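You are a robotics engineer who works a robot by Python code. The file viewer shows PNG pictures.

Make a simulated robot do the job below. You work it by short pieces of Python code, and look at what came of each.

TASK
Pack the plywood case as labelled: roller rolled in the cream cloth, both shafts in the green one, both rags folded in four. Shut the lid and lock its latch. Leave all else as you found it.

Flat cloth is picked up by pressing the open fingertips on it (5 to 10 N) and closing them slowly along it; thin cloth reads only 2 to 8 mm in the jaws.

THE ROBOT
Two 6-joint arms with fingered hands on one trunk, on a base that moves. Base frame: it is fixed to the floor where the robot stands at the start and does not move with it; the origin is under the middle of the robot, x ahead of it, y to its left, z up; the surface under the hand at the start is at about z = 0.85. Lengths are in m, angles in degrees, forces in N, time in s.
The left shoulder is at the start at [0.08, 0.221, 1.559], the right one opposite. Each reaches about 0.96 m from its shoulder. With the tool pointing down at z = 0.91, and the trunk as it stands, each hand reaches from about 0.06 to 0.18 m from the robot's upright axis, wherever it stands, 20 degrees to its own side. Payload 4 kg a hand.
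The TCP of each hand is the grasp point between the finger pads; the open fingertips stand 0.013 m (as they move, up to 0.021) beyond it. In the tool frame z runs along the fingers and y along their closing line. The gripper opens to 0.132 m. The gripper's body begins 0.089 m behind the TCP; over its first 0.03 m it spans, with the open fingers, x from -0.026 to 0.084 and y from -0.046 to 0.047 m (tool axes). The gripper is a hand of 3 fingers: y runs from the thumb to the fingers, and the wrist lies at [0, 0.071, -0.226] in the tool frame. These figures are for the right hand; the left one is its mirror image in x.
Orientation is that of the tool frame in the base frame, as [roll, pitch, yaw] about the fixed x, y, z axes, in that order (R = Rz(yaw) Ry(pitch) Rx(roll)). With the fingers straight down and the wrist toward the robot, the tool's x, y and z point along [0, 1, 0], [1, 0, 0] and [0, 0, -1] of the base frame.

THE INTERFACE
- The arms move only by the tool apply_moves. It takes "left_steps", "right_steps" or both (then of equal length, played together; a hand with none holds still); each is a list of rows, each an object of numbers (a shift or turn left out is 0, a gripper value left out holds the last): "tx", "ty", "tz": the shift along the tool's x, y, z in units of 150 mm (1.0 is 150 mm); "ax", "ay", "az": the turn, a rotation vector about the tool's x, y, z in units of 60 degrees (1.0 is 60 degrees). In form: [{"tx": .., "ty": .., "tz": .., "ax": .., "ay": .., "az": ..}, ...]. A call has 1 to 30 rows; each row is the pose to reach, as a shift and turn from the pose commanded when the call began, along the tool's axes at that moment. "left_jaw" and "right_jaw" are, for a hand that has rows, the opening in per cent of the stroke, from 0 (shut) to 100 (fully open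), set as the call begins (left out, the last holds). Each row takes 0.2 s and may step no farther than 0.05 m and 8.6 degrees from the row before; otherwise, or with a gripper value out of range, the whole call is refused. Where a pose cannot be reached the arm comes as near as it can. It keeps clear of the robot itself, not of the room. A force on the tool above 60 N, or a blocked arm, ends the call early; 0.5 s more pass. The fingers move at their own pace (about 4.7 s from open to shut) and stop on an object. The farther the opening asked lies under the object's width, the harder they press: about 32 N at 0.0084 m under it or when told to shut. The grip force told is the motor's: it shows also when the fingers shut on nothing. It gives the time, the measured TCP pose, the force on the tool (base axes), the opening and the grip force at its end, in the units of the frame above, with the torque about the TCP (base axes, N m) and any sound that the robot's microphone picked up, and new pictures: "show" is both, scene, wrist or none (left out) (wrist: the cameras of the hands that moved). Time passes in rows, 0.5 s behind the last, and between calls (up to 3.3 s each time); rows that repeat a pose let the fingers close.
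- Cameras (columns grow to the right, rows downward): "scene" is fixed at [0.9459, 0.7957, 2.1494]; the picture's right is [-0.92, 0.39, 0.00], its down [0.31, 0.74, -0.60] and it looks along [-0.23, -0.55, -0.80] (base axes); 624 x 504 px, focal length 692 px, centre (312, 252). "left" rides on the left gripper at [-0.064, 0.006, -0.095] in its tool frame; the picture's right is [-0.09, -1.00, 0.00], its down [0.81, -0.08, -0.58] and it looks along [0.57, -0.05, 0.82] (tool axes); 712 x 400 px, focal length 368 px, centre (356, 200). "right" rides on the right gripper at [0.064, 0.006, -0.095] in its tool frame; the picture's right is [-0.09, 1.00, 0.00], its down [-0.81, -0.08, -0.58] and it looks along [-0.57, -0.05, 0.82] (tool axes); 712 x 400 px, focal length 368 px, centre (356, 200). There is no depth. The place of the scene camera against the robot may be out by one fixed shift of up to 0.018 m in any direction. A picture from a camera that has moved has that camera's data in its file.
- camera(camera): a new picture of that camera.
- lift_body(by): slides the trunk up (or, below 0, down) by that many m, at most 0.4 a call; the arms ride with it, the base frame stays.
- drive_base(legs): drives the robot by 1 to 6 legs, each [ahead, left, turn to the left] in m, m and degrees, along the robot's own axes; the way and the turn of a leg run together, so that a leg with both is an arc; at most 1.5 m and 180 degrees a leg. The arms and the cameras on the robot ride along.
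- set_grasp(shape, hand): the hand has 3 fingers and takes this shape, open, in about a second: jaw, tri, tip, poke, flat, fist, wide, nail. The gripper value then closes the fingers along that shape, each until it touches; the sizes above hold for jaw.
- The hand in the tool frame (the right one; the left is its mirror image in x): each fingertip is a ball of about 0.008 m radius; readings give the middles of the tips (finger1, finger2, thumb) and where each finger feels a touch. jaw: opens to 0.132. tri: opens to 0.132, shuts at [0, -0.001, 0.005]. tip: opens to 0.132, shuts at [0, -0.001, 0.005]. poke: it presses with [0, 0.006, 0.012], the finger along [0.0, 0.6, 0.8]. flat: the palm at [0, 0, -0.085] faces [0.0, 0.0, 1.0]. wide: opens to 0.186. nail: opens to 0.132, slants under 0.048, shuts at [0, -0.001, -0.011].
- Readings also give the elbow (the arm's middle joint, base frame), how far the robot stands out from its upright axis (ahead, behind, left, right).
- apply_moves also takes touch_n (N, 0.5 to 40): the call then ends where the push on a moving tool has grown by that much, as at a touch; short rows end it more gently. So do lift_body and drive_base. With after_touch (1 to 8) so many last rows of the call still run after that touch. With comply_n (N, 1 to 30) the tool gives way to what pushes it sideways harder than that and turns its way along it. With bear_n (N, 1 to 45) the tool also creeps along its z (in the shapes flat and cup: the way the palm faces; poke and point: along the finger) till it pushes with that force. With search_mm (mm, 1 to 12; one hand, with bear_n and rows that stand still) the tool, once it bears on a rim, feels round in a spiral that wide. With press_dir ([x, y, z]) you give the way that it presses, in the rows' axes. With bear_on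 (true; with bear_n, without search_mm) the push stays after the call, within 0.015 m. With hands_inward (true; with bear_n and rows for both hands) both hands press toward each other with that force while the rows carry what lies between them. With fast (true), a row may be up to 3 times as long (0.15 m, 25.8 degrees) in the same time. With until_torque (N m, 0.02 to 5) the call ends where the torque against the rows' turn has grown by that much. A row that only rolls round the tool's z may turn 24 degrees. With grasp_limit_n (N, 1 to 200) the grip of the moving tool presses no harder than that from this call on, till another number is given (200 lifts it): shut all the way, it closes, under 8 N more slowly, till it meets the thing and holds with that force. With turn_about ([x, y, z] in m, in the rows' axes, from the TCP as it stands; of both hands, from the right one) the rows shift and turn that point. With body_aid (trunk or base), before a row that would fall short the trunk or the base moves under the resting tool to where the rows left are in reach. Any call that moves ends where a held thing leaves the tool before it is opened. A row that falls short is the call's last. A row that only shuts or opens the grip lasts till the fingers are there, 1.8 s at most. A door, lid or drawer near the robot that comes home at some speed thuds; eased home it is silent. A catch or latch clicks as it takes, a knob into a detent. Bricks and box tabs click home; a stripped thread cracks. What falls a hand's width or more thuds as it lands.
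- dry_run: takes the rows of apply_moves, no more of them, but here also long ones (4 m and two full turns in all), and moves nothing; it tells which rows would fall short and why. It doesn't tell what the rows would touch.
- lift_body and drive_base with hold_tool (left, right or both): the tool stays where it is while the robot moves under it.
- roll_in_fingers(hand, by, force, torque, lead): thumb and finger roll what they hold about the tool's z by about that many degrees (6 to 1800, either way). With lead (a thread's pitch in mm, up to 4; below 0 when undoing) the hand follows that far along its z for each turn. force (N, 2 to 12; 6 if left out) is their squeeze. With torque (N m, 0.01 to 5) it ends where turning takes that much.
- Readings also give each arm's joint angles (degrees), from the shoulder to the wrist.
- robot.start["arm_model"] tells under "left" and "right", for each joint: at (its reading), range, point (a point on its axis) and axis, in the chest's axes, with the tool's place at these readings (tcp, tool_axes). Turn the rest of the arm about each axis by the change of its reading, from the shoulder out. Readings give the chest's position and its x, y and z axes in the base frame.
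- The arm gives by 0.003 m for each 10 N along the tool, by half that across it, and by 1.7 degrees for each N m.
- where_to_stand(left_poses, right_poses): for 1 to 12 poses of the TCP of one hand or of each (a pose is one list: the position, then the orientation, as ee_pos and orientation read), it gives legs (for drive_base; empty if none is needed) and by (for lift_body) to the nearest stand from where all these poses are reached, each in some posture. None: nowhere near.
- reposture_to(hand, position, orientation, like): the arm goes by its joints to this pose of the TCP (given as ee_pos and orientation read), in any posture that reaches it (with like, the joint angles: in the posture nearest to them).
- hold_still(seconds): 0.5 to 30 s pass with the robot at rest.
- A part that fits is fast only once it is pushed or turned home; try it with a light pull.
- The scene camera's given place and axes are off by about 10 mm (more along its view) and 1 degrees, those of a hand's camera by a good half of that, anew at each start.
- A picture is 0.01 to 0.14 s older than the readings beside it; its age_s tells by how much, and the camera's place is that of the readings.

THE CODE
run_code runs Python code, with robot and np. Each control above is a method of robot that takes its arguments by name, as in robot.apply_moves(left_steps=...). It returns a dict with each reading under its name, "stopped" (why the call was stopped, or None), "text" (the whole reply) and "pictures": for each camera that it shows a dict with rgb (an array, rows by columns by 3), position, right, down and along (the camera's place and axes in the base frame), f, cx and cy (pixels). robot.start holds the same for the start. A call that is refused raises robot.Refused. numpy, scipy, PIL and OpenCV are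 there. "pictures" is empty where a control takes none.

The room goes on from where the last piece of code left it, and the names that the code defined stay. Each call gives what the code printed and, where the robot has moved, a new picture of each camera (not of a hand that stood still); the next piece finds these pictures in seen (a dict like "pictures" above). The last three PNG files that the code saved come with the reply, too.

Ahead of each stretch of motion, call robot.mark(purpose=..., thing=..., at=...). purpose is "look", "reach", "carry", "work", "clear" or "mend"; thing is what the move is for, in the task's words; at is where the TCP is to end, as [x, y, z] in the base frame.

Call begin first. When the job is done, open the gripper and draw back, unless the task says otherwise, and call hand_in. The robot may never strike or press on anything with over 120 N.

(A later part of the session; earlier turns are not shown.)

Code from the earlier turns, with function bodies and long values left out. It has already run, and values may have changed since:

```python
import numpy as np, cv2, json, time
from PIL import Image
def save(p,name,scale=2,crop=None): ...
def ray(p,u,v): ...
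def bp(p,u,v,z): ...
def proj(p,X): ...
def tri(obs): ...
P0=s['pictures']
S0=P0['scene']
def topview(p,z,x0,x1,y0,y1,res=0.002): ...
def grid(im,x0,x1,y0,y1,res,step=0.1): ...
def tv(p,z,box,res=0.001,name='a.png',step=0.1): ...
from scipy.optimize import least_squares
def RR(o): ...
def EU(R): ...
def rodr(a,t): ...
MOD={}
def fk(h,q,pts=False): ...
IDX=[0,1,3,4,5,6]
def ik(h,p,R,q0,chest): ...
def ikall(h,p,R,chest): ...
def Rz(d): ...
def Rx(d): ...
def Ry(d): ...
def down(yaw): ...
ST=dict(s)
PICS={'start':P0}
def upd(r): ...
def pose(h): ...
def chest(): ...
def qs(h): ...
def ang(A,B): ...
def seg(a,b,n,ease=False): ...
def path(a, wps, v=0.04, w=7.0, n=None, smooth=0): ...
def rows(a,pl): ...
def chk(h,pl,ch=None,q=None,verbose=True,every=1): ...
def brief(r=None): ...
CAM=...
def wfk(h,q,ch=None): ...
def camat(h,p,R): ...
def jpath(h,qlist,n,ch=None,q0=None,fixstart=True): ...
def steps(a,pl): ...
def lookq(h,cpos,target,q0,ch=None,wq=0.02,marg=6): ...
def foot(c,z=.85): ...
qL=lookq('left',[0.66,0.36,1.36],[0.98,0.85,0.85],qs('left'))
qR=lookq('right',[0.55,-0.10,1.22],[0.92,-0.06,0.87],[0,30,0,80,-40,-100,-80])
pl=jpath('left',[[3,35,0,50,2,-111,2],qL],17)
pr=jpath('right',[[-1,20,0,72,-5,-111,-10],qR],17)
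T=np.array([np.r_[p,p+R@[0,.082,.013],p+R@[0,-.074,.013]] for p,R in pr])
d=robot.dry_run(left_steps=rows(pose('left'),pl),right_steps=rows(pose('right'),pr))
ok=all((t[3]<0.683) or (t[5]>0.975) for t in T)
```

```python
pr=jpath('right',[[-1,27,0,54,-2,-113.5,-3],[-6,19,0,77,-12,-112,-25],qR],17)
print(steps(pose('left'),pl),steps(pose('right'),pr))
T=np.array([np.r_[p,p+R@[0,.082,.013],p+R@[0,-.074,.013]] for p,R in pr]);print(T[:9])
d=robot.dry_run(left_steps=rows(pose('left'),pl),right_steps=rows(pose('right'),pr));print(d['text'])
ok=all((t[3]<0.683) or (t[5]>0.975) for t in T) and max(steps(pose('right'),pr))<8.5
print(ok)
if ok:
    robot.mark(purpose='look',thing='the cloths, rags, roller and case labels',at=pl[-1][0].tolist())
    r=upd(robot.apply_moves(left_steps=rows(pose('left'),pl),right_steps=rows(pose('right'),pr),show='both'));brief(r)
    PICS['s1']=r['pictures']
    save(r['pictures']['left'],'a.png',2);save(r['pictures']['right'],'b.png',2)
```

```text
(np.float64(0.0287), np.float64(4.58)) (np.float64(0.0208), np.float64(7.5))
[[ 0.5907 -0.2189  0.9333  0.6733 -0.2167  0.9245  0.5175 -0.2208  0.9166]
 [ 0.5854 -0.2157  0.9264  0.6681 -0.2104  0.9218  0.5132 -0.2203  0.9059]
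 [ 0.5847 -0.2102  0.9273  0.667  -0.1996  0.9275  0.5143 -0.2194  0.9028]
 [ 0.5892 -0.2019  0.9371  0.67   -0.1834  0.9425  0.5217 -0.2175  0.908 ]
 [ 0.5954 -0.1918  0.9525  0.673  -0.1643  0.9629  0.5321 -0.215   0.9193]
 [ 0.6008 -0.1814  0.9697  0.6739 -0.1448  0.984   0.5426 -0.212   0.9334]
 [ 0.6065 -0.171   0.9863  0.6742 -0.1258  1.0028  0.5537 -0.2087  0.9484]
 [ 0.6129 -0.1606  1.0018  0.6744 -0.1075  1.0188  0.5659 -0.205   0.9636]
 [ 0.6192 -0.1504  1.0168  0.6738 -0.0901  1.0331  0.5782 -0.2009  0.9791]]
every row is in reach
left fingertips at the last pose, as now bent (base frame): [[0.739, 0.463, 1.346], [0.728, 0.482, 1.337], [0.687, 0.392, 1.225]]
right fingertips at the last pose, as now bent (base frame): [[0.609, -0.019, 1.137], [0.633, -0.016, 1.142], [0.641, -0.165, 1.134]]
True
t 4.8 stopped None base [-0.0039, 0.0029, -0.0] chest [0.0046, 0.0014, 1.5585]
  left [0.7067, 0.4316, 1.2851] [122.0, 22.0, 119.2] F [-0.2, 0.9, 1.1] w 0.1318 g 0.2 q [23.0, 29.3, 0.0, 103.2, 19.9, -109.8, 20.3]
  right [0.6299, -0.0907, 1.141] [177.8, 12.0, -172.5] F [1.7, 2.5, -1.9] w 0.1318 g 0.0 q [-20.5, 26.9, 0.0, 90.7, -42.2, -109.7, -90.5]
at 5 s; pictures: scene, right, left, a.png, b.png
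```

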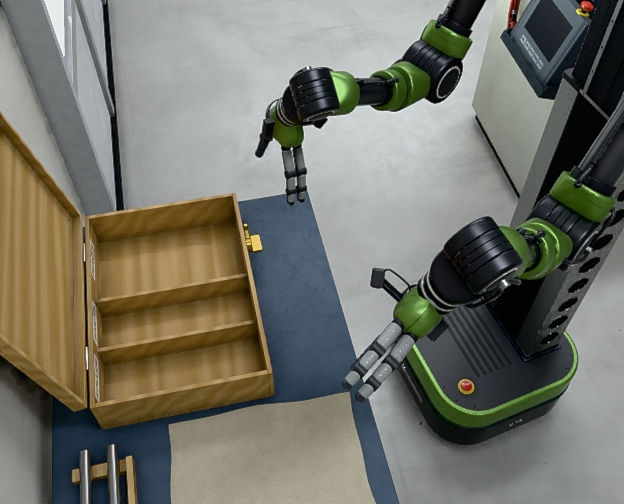

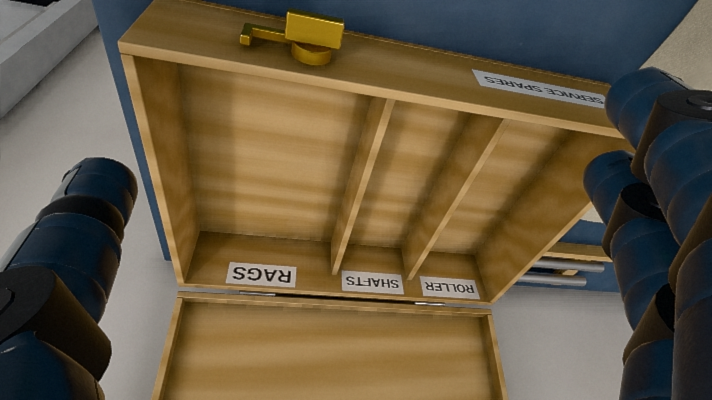

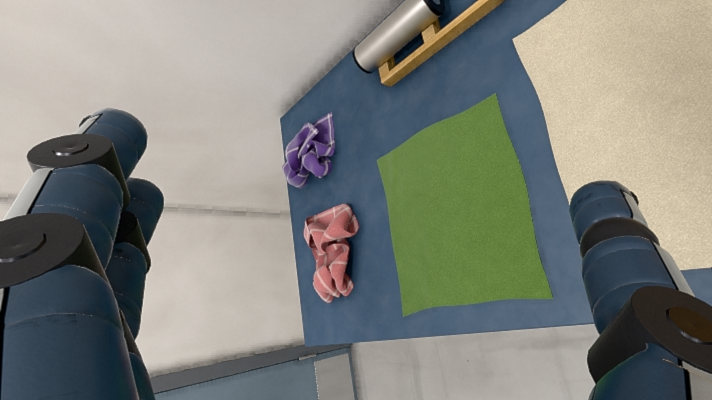

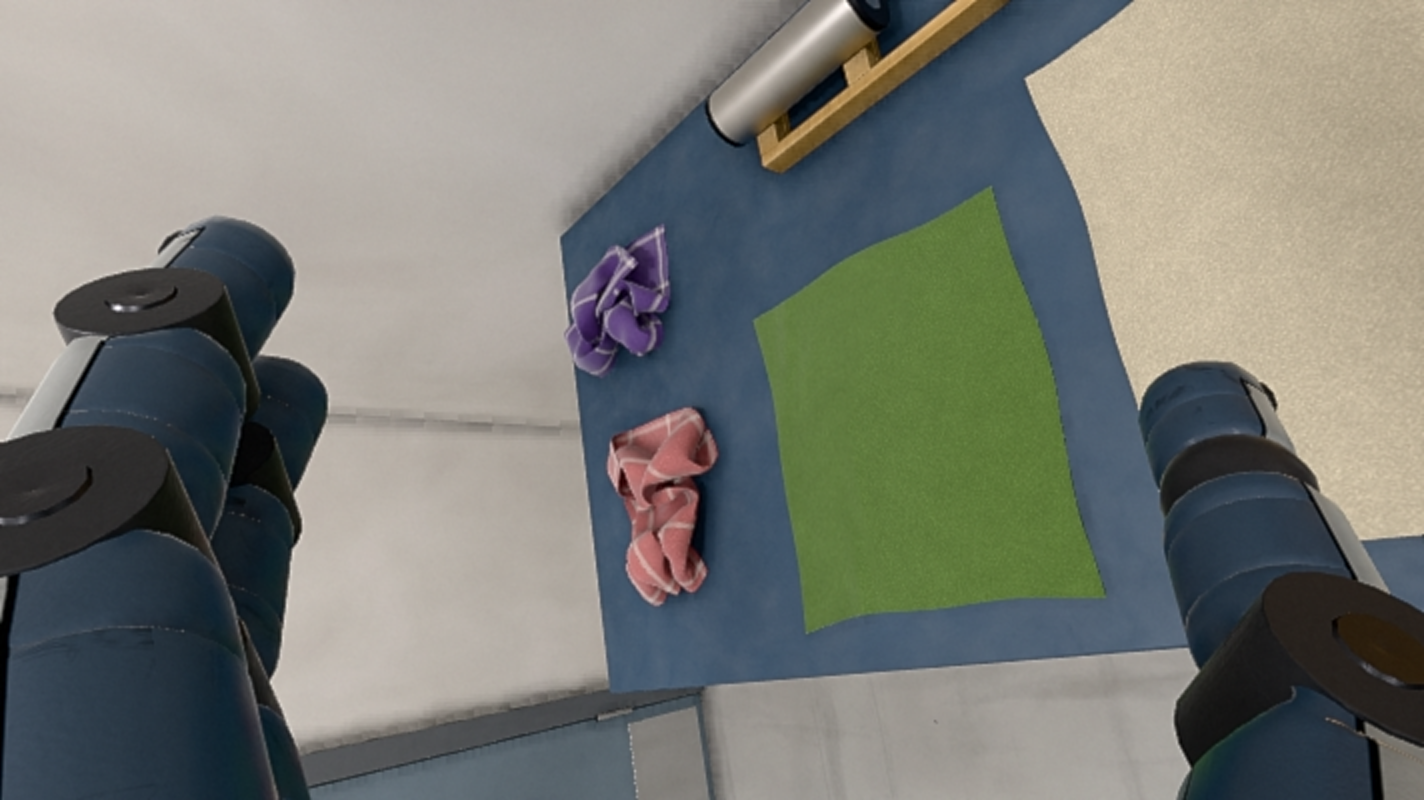

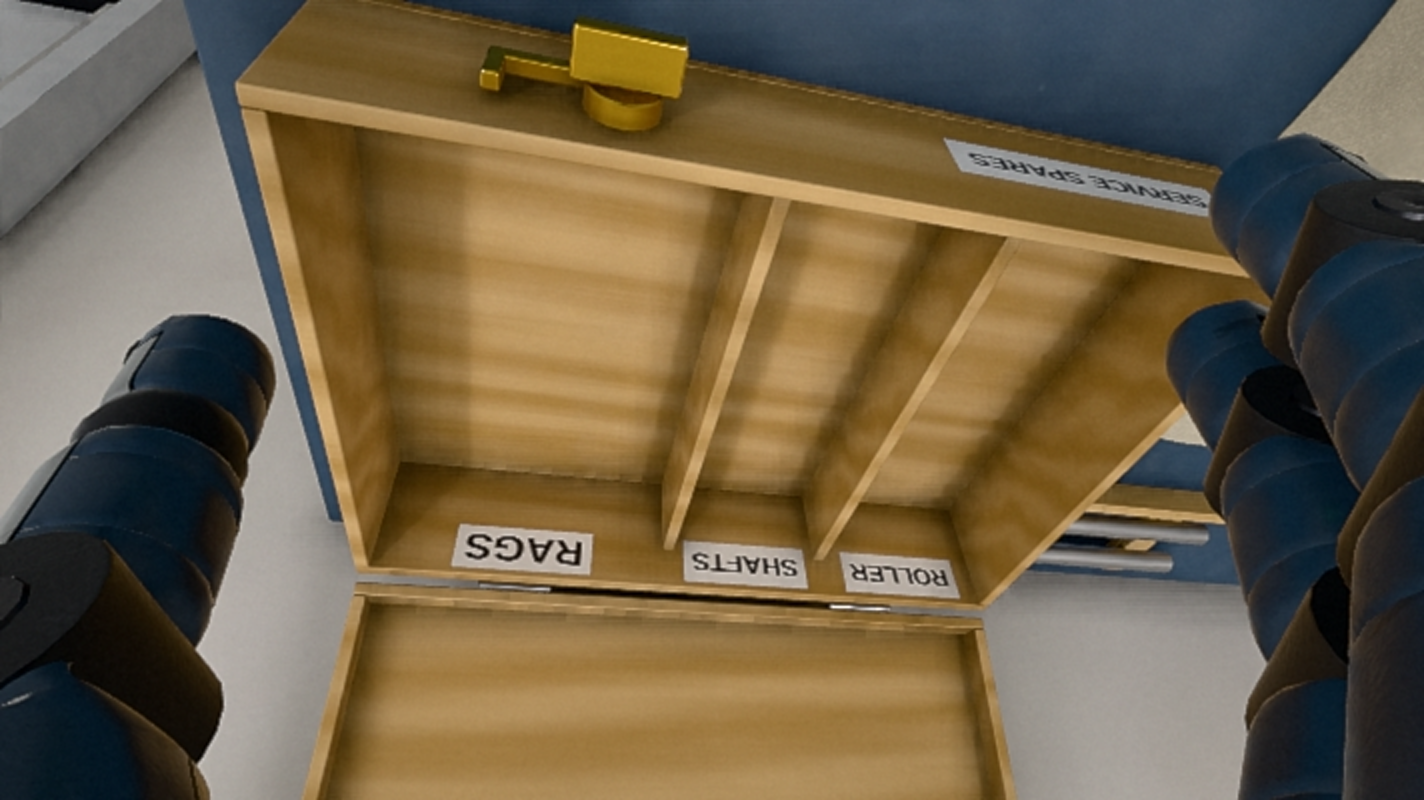

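```python
L1=PICS['s1']['left'];R1=PICS['s1']['right']
for n,(u,v) in dict(tFL=(610,692),tBL=(560,236),tf=(1184,648),tf2=(1422,536),g1=(1105,597),g2=(806,632),g3=(754,321),g4=(991,186),c1=(1026,78)).items():
    print(n,bp(L1,u/2,v/2,.85))
print(bp(P0['right'],181,182,.85),bp(P0['right'],139,2,.85),bp(P0['left'],438,2,.85),bp(P0['left'],300,398,.85))
for n,(u,v) in dict(FR=(236,85),BR=(356,570),BL=(984,607),F2=(1240,258)).items():
    print(n,bp(R1,u/2,v/2,.95))
print(tri([(R1,236/2,85/2),(S0,60+875/5,180+66/5)]))
```

```text
tFL [0.7445 1.1514 0.85  ]
tBL [1.3534 1.0482 0.85  ]
tf [0.6342 0.538  0.85  ]
tf2 [0.6556 0.4101 0.85  ]
g1 [0.6743 0.5673 0.85  ]
g2 [0.7237 0.8239 0.85  ]
g3 [1.0189 0.7646 0.85  ]
g4 [0.9719 0.5069 0.85  ]
c1 [1.0269 0.4493 0.85  ]
[ 0.4891 -0.267   0.85  ] [ 0.5053 -0.1714  0.85  ] [0.5672 0.1776 0.85  ] [0.628  0.5393 0.85  ]
FR [ 0.6709 -0.2492  0.95  ]
BR [ 1.0047 -0.3054  0.95  ]
BL [1.0866 0.1638 0.95  ]
F2 [0.743 0.176 0.95 ]
(array([ 0.69  , -0.2739,  0.9147]), [array([-5.2,  3.7]), array([1.4, 1.6])])
at 5 s; pictures: none, as the robot has not moved
```

```python
TA=-10.2;TR=Rz(TA);TO=np.array([0.4891,-0.267,0])
def W(p): return TO+np.array(p,float)@TR.T
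def Tb(p): return (np.array(p,float)-TO)@TR
def tcam(p):
    q=dict(p);q['position']=Tb(p['position'])
    for k in('right','down','along'): q[k]=np.array(p[k])@TR
    return q
def tvt(p,z,box,res=0.001,name='a.png',step=0.05,g=True):
    im=topview(tcam(p),z,*box,res)
    if g:
        im2=grid(im,*box,res,step);im=cv2.addWeighted(im,0.55,im2,0.45,0)
    if name: Image.fromarray(im).save(name)
    return im
def bt(p,u,v,z=.85): return Tb(bp(p,u,v,z))
tvt(L1,.85,(-0.2,0.75,0.5,1.7),0.0008,'a.png',0.1)
tvt(S0,.85,(-0.1,0.75,-0.2,0.9),0.0008,'b.png',0.1)
save(L1,'c.png',5,(260,0,520,320))
print(Tb([-0.0039,0.0029,0]))
for n,(u,v) in dict(FR=(236,85),BR=(356,570),BL=(984,607),F2=(1240,258),d1f=(781,198),d1b=(668,548),d2f=(1013,238),d2b=(820,558)).items():
    print(n,bt(R1,u/2,v/2,.95))
```

```text
[-0.533   0.1783  0.    ]
FR [0.1758 0.0497 0.95  ]
BR [0.5143 0.0535 0.95  ]
BL [0.5117 0.5298 0.95  ]
F2 [0.1714 0.4809 0.95  ]
d1f [0.1823 0.2565 0.95  ]
d1b [0.4584 0.2594 0.95  ]
d2f [0.1818 0.3661 0.95  ]
d2b [0.457  0.3695 0.95  ]
at 5 s; pictures: a.png, b.png, c.png
```

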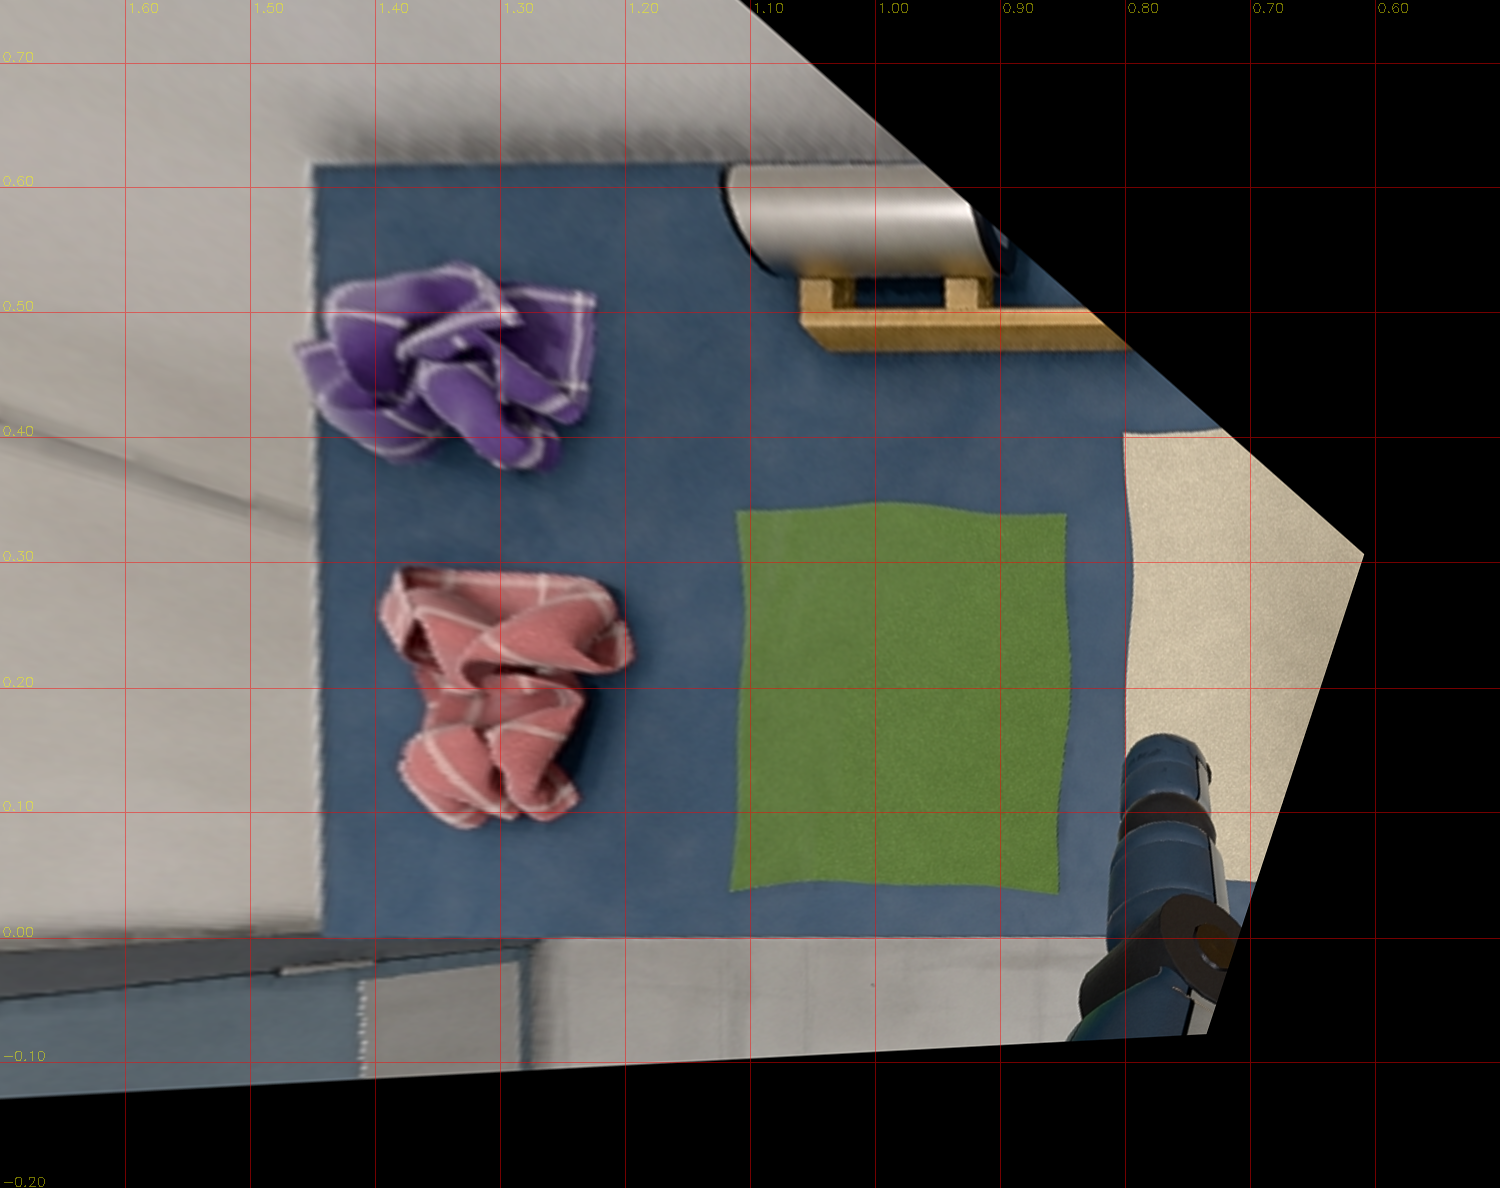

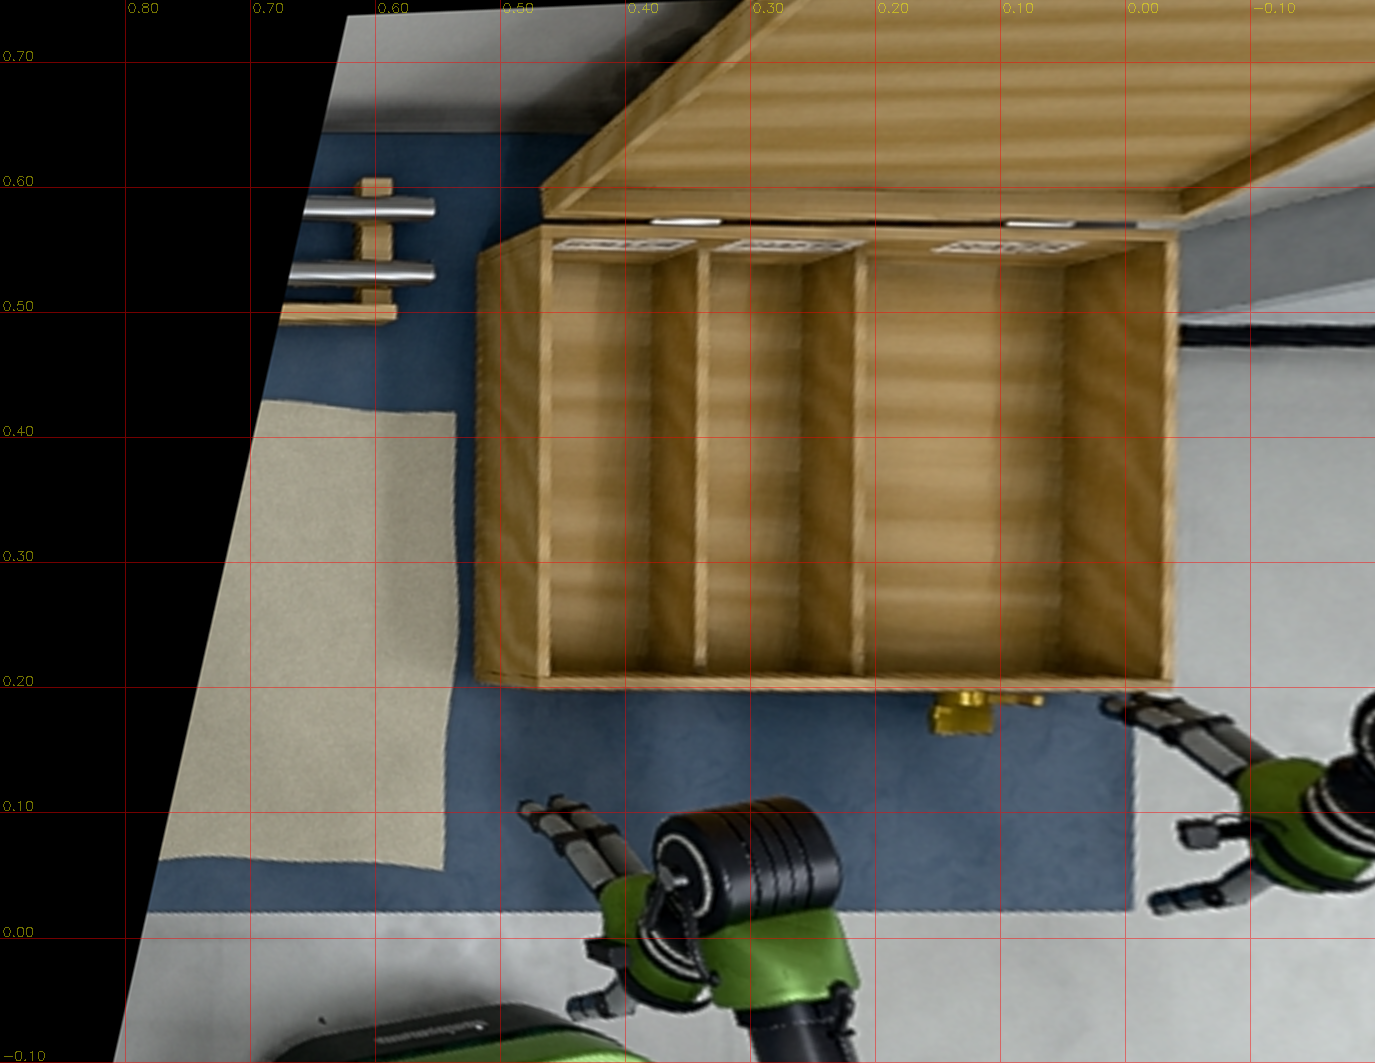

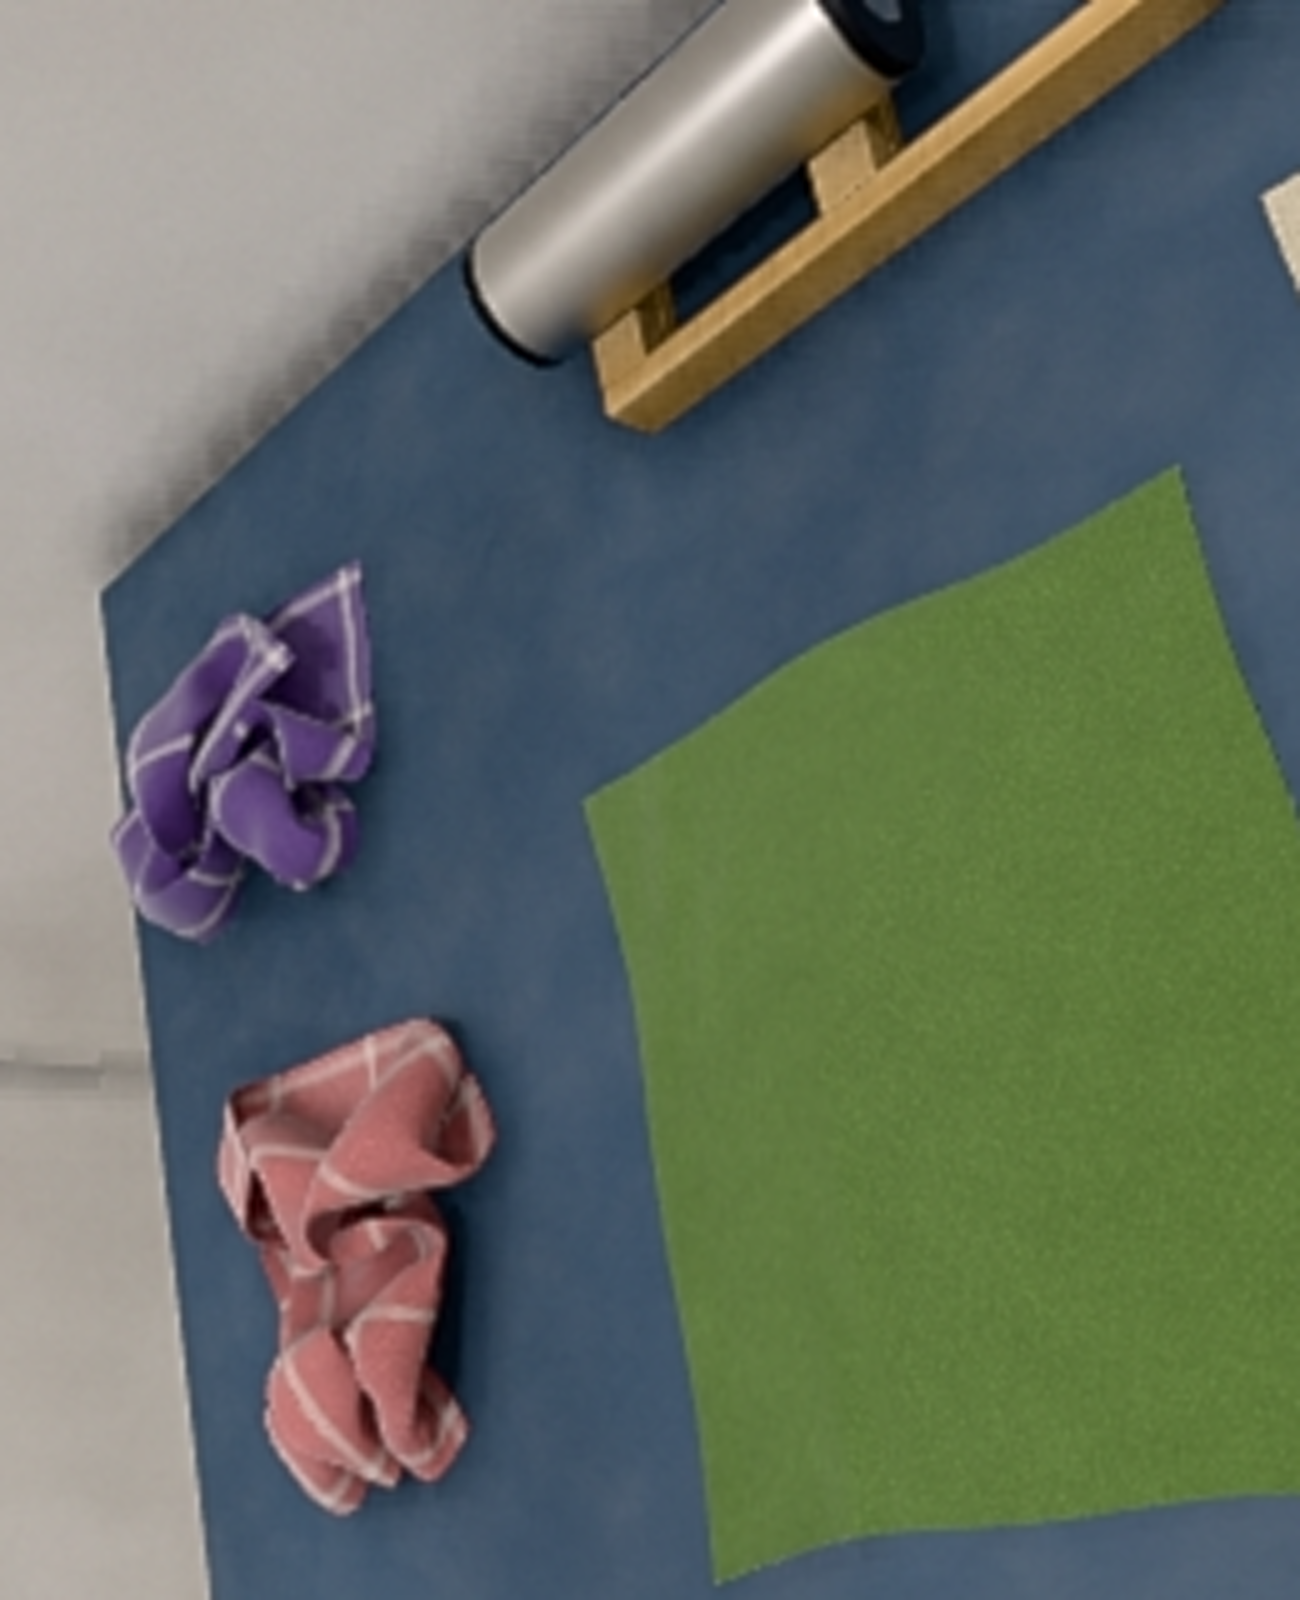

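```python
print('floor/wall scene',bt(S0,122,205,0),bt(S0,108,20,0))
print('floor/wall right cam',bt(P0['right'],496,205,0),bt(P0['right'],427,398,0))
print('left wall floor',bt(L1,705/2,700/2,0),bt(L1,718/2,795/2,0), bt(P0['left'],306,385,0),bt(P0['left'],450,399,0))
# room corner line
c=tcam(L1)
for u,v in((330,412),(578,431)):
    d=ray(c,u/2,v/2);o=c['position']
    for uu in(0.63,0.66,0.70): print('corner',uu,o+d*(uu-o[0])/d[0])
S1=PICS['s1']['scene']
save(S1,'a.png',8,(320,200,500,420))
save(S0,'b.png',8,(200,90,400,380))
save(R1,'c.png',8,(220,0,370,90))
for yaw in (180,):
    R=TR@down(yaw)
    print(robot.where_to_stand(left_poses=[W([0.555,0.97,0.89]).tolist()+EU(R).tolist(),W([0.2,0.67,0.885]).tolist()+EU(R).tolist()]))
```

```text
floor/wall scene [ 0.6155 -0.8322  0.    ] [ 0.6123 -2.1112  0.    ]
floor/wall right cam [ 0.647  -0.5797  0.    ] [ 0.669  -1.9093  0.    ]
left wall floor [-0.1289  2.3004  0.    ] [-0.3623  2.3014  0.    ] [-0.2168  2.3807  0.    ] [-1.0161  2.3068  0.    ]
corner 0.63 [0.63   2.3272 0.9235]
corner 0.66 [0.66   2.4147 0.9007]
corner 0.7 [0.7    2.5314 0.8703]
corner 0.63 [0.63   2.3489 0.2809]
corner 0.66 [0.66   2.4376 0.2246]
corner 0.7 [0.7    2.5558 0.1495]
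{'stopped': None, 'text': 'legs: [[0.6, 0.3, 0.0]]\nby: -0.1', 'legs': [[0.6, 0.3, 0.0]], 'by': -0.1, 'pictures': {}}
at 5 s; pictures: scene, a.png, c.png
```

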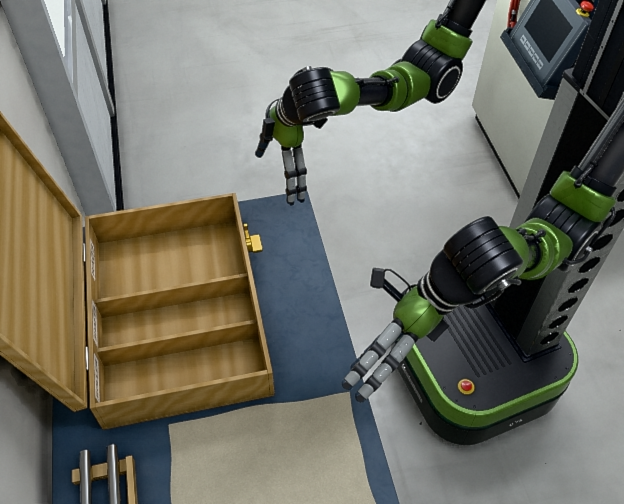

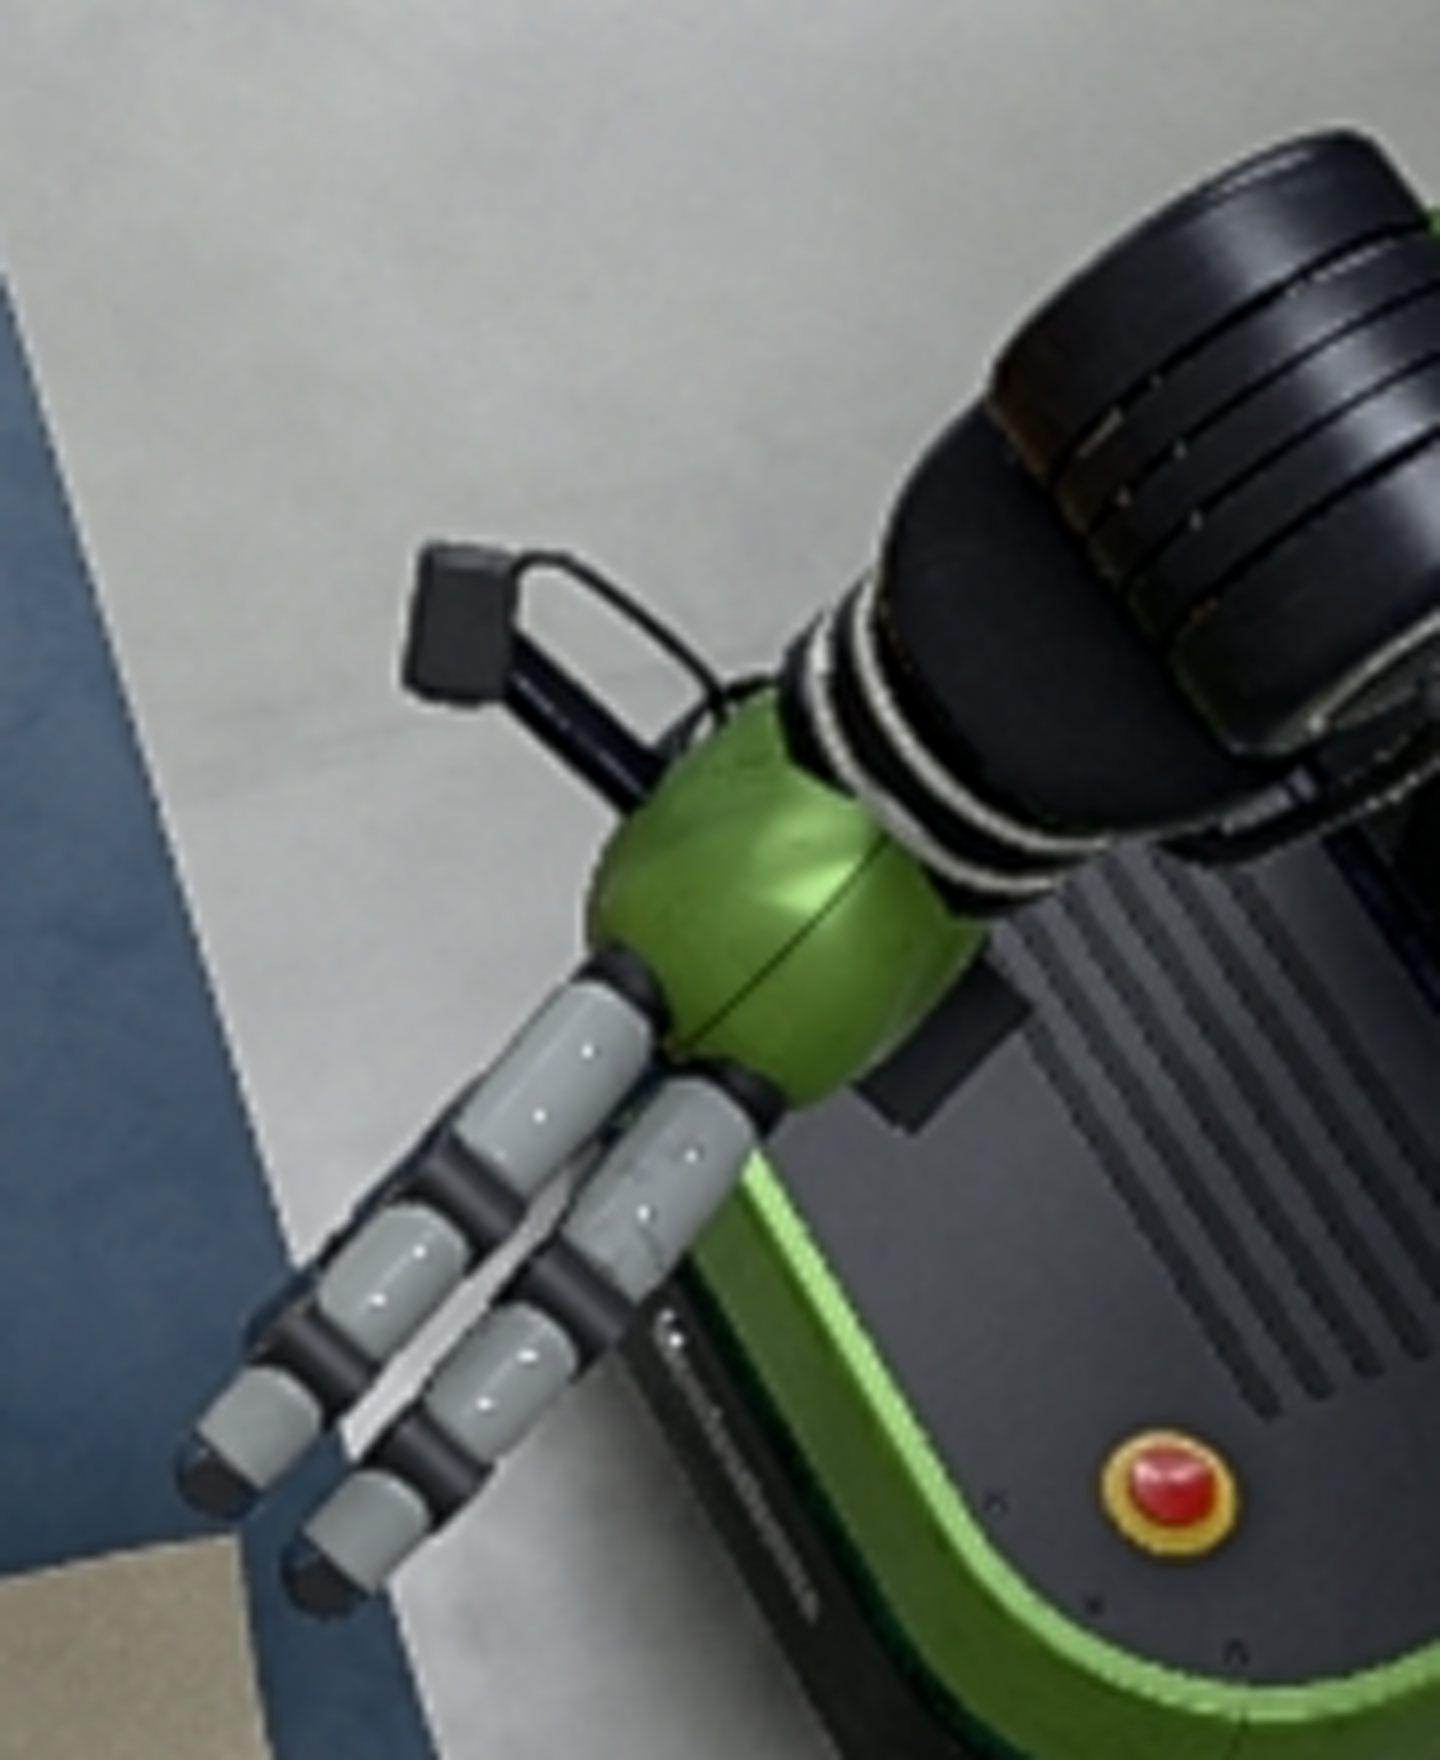

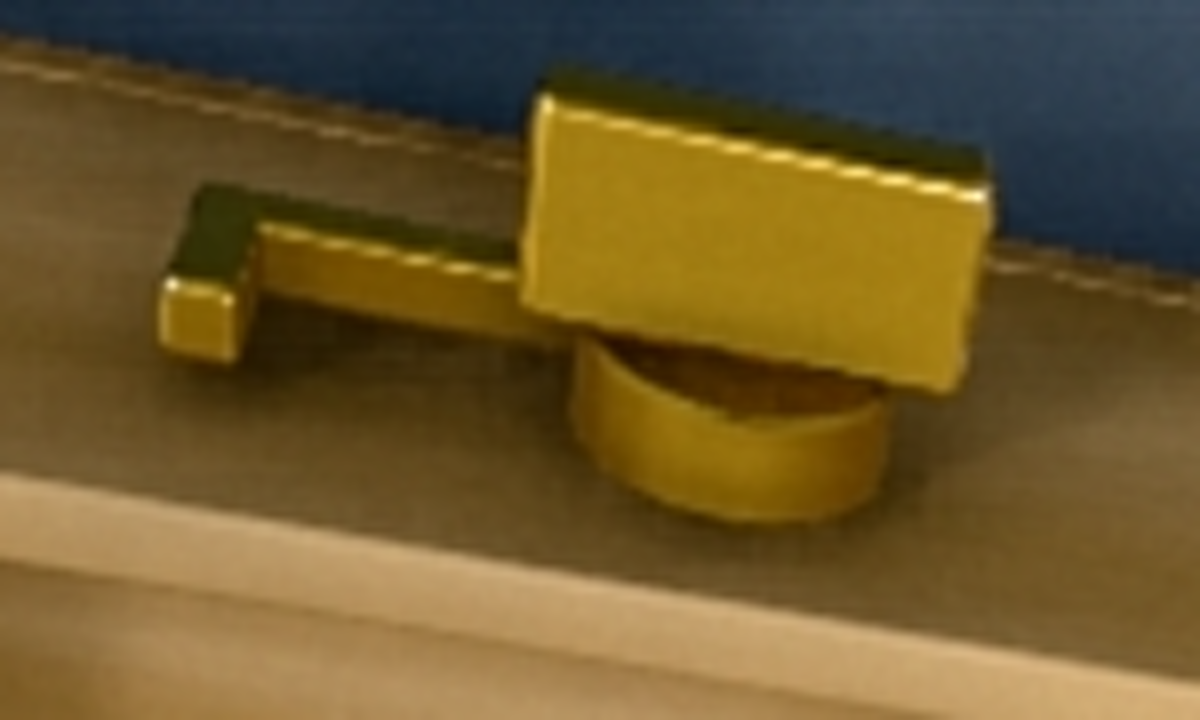

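```python
def chT(u,v,z): return (W([u+0.008,v,z]),TR)
def PT(p,R): return (W(p),TR@R)
def rail(h,tilt=15,roll=7.5):
    # tool z forward, camera up
    if h=='right': R=np.array([[0,0,1.],[0,-1,0],[1,0,0]]).T
    else: R=np.array([[0,0,-1.],[0,1,0],[1,0,0]]).T
    return Ry(tilt)@R@Rz(roll if h=='left' else -roll)
def tst(h,p,R,ch,q0):
    q,e=ik(h,*PT(p,R),q0,ch);_,_,P=fk(h,q,True);el=Tb(ch[0]+ch[1]@P[3])
    return np.round(q[IDX]).astype(int).tolist(),round(e,1),np.round(el,2).tolist()
qL0=[-10,15,0,90,-10,-60,-155];qR0=[-10,15,0,90,-10,-60,-155]
print(ikall('right',*PT([0.2,0.6,0.9],down(180)),chT(-.33,.7,1.35)))
for z in(1.25,1.32,1.40):
    ch=chT(-.33,.72,z);print(z)
    for t in(0,15,25,35): print(' roller',t,tst('left',[0.545,0.97,0.895],Ry(-t)@down(180),ch,qL0))
    print(' pinch',tst('left',[0.06,0.75,0.863],down(180),ch,qL0),tst('right',[0.06,0.59,0.863],down(180),ch,qR0))
    print(' high',tst('left',[0.12,0.75,1.0],down(180),ch,qL0),tst('right',[0.12,0.59,1.0],down(180),ch,qR0))
    print(' rail',tst('left',[0.2,0.67,0.93],rail('left'),ch,[-10,15,0,90,-90,-30,0]),tst('left',[0.48,0.67,0.91],rail('left'),ch,[-10,15,0,90,-90,-30,0]))
print(np.linalg.det(rail('left')),np.linalg.det(rail('right')),rail('left').T,rail('right').T)
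```

```text
[array([ -17.8137,    6.7156,    0.    ,  113.9677,  -11.399 ,  -82.4199, -164.6115])]
1.25
 roller 0 ([1, 77, 4, -6, -39, -173], np.float64(18.5), [0.13, 0.95, 1.21])
 roller 15 ([1, 53, 48, -6, -47, -173], np.float64(18.2), [0.08, 0.95, 1.06])
 roller 25 ([1, 45, 60, -6, -40, -173], np.float64(16.4), [0.05, 0.95, 1.01])
 roller 35 ([1, 39, 66, -6, -30, -173], np.float64(13.8), [0.02, 0.95, 0.98])
 pinch ([-39, -1, 135, -24, -101, -153], np.float64(0.0), [-0.22, 0.92, 0.88]) ([-21, -8, 143, -13, -97, -165], np.float64(0.0), [-0.26, 0.49, 0.87])
 high ([-33, 22, 135, -24, -116, -166], np.float64(11.1), [-0.1, 0.84, 0.92]) ([-18, 17, 143, -13, -116, -173], np.float64(15.8), [-0.11, 0.54, 0.9])
 rail ([-41, -8, 125, 1, -44, 93], np.float64(0.0), [-0.26, 0.95, 0.87]) ([-21, 28, 75, 35, -35, 59], np.float64(0.0), [-0.05, 0.87, 0.94])
1.32
 roller 0 ([1, 69, 9, -7, -33, -173], np.float64(24.0), [0.12, 0.95, 1.22])
 roller 15 ([1, 54, 36, -7, -35, -173], np.float64(15.1), [0.08, 0.95, 1.13])
 roller 25 ([1, 44, 50, -7, -29, -173], np.float64(13.5), [0.04, 0.95, 1.08])
 roller 35 ([1, 38, 56, -7, -19, -173], np.float64(11.0), [0.01, 0.95, 1.05])
 pinch ([-39, -7, 128, -24, -88, -147], np.float64(0.0), [-0.25, 0.95, 0.94]) ([-21, -15, 135, -13, -83, -162], np.float64(0.0), [-0.3, 0.48, 0.95])
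 high ([-33, 14, 131, -21, -109, -161], np.float64(0.0), [-0.14, 0.87, 0.97]) ([-17, 9, 139, -11, -109, -170], np.float64(0.0), [-0.16, 0.53, 0.96])
 rail ([-41, -11, 116, 1, -31, 93], np.float64(0.0), [-0.27, 0.96, 0.94]) ([-21, 27, 64, 47, -27, 44], np.float64(0.0), [-0.05, 0.87, 1.01])
1.4
 roller 0 ([1, 62, 11, -7, -24, -173], np.float64(40.0), [0.1, 0.95, 1.26])
 roller 15 ([1, 60, 9, -7, -12, -173], np.float64(13.3), [0.1, 0.95, 1.25])
 roller 25 ([2, 50, 25, -7, -10, -173], np.float64(8.5), [0.07, 0.95, 1.19])
 roller 35 ([2, 42, 36, -7, -3, -173], np.float64(6.6), [0.03, 0.95, 1.15])
 pinch ([-39, -11, 118, -25, -75, -141], np.float64(0.0), [-0.27, 0.96, 1.02]) ([-21, -19, 125, -14, -68, -158], np.float64(0.0), [-0.33, 0.47, 1.03])
 high ([-33, 5, 126, -20, -95, -156], np.float64(0.0), [-0.19, 0.9, 1.03]) ([-17, -1, 133, -11, -93, -167], np.float64(0.0), [-0.22, 0.51, 1.02])
 rail ([-41, -11, 103, 2, -18, 92], np.float64(0.0), [-0.27, 0.97, 1.03]) ([-21, 31, 44, 83, -19, 6], np.float64(0.0), [-0.03, 0.86, 1.1])
0.9999999999999999 0.9999999999999999 [[-0.2566  0.1305 -0.9577]
 [ 0.0338  0.9914  0.1261]
 [ 0.9659  0.     -0.2588]] [[ 0.2566  0.1305  0.9577]
 [ 0.0338 -0.9914  0.1261]
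 [ 0.9659  0.     -0.2588]]
at 5 s; pictures: none, as the robot has not moved
```

```python
def leg_to(u,v,head=0):
    x,y,hd=ST['robot x, y, heading'];t=W([u,v,0]);dh=TA+head-hd
    d=Rz(-hd-dh/2)@np.array([t[0]-x,t[1]-y,0]);k=1/np.sinc(np.radians(dh/2)/np.pi)
    return [float(d[0]*k),float(d[1]*k),float(dh)]
def baseT():
    x,y,hd=ST['robot x, y, heading'];return np.r_[Tb([x,y,0])[:2],hd-TA]
def poseT(h):
    p,R=pose(h);return Tb(p),TR.T@R
lg=leg_to(-0.335,0.92);print(lg)
robot.mark(purpose='reach',thing='roller',at=W([0.545,0.97,0.895]).tolist())
t0=time.time()
r=upd(robot.drive_base(legs=[lg]));print(r['text']);print(baseT(),time.time()-t0)
def cam(h):
    return robot.camera(camera=h)['pictures'][h]
PICS['s2']={h:cam(h) for h in('left','right')}
def sv(p,name,scale=2,crop=None,rot=True):
    im=p['rgb']
    if crop: im=im[crop[1]:crop[3],crop[0]:crop[2]]
    if rot: im=im[::-1,::-1]
    save(im,name,scale)
sv(PICS['s2']['right'],'a.png');sv(PICS['s2']['left'],'b.png')
```

```text
[0.2634976273274787, 0.7220839204991247, -10.2]
t: 9.3
left_ee_pos: [1.1034, 0.9779, 1.2865]
left_orientation: [121.9, 21.9, 108.2]
left_ft_force: [-0.1, 1.0, 1.1]
left_moment: [-0.16, 0.1, -0.21]
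left_gripper_width: 0.1318
left_finger_force: 0.0
left_shape: jaw
left_fingertips: [[-0.0121, 0.074, 0.0054], [0.0114, 0.0743, 0.0049], [0.0007, -0.0746, 0.0038]]
left_joint angles: [22.9, 29.3, 0.0, 103.3, 19.9, -109.9, 20.3]
left_elbow: [0.661, 0.937, 1.25]
right_ee_pos: [0.929, 0.4792, 1.1413]
right_orientation: [177.6, 12.0, 176.6]
right_ft_force: [2.3, 2.6, -1.7]
right_moment: [-0.52, 0.3, -0.17]
right_gripper_width: 0.1318
right_finger_force: 0.1
right_shape: jaw
right_fingertips: [[0.0116, 0.0726, 0.0052], [-0.0119, 0.0736, 0.0049], [-0.0003, -0.0744, 0.0034]]
right_joint angles: [-20.4, 26.8, 0.0, 90.9, -42.2, -109.7, -90.6]
right_elbow: [0.566, 0.491, 1.241]
trunk travel left (down, up): [-0.811, 0.029]
robot x, y, heading: [0.3278, 0.6952, -11.0]
stands out: [0.75, 0.29, 0.49, 0.31]
chest position: [0.3328, 0.6885, 1.5586]
chest axes: [[0.9819, -0.1895, -0.0025], [0.1895, 0.9819, 0.0004], [0.0024, -0.0009, 1.0]]
[-0.3291  0.9184 -0.8   ] 3.77433443069458
at 9 s; pictures: scene, right, left, a.png, b.png
```

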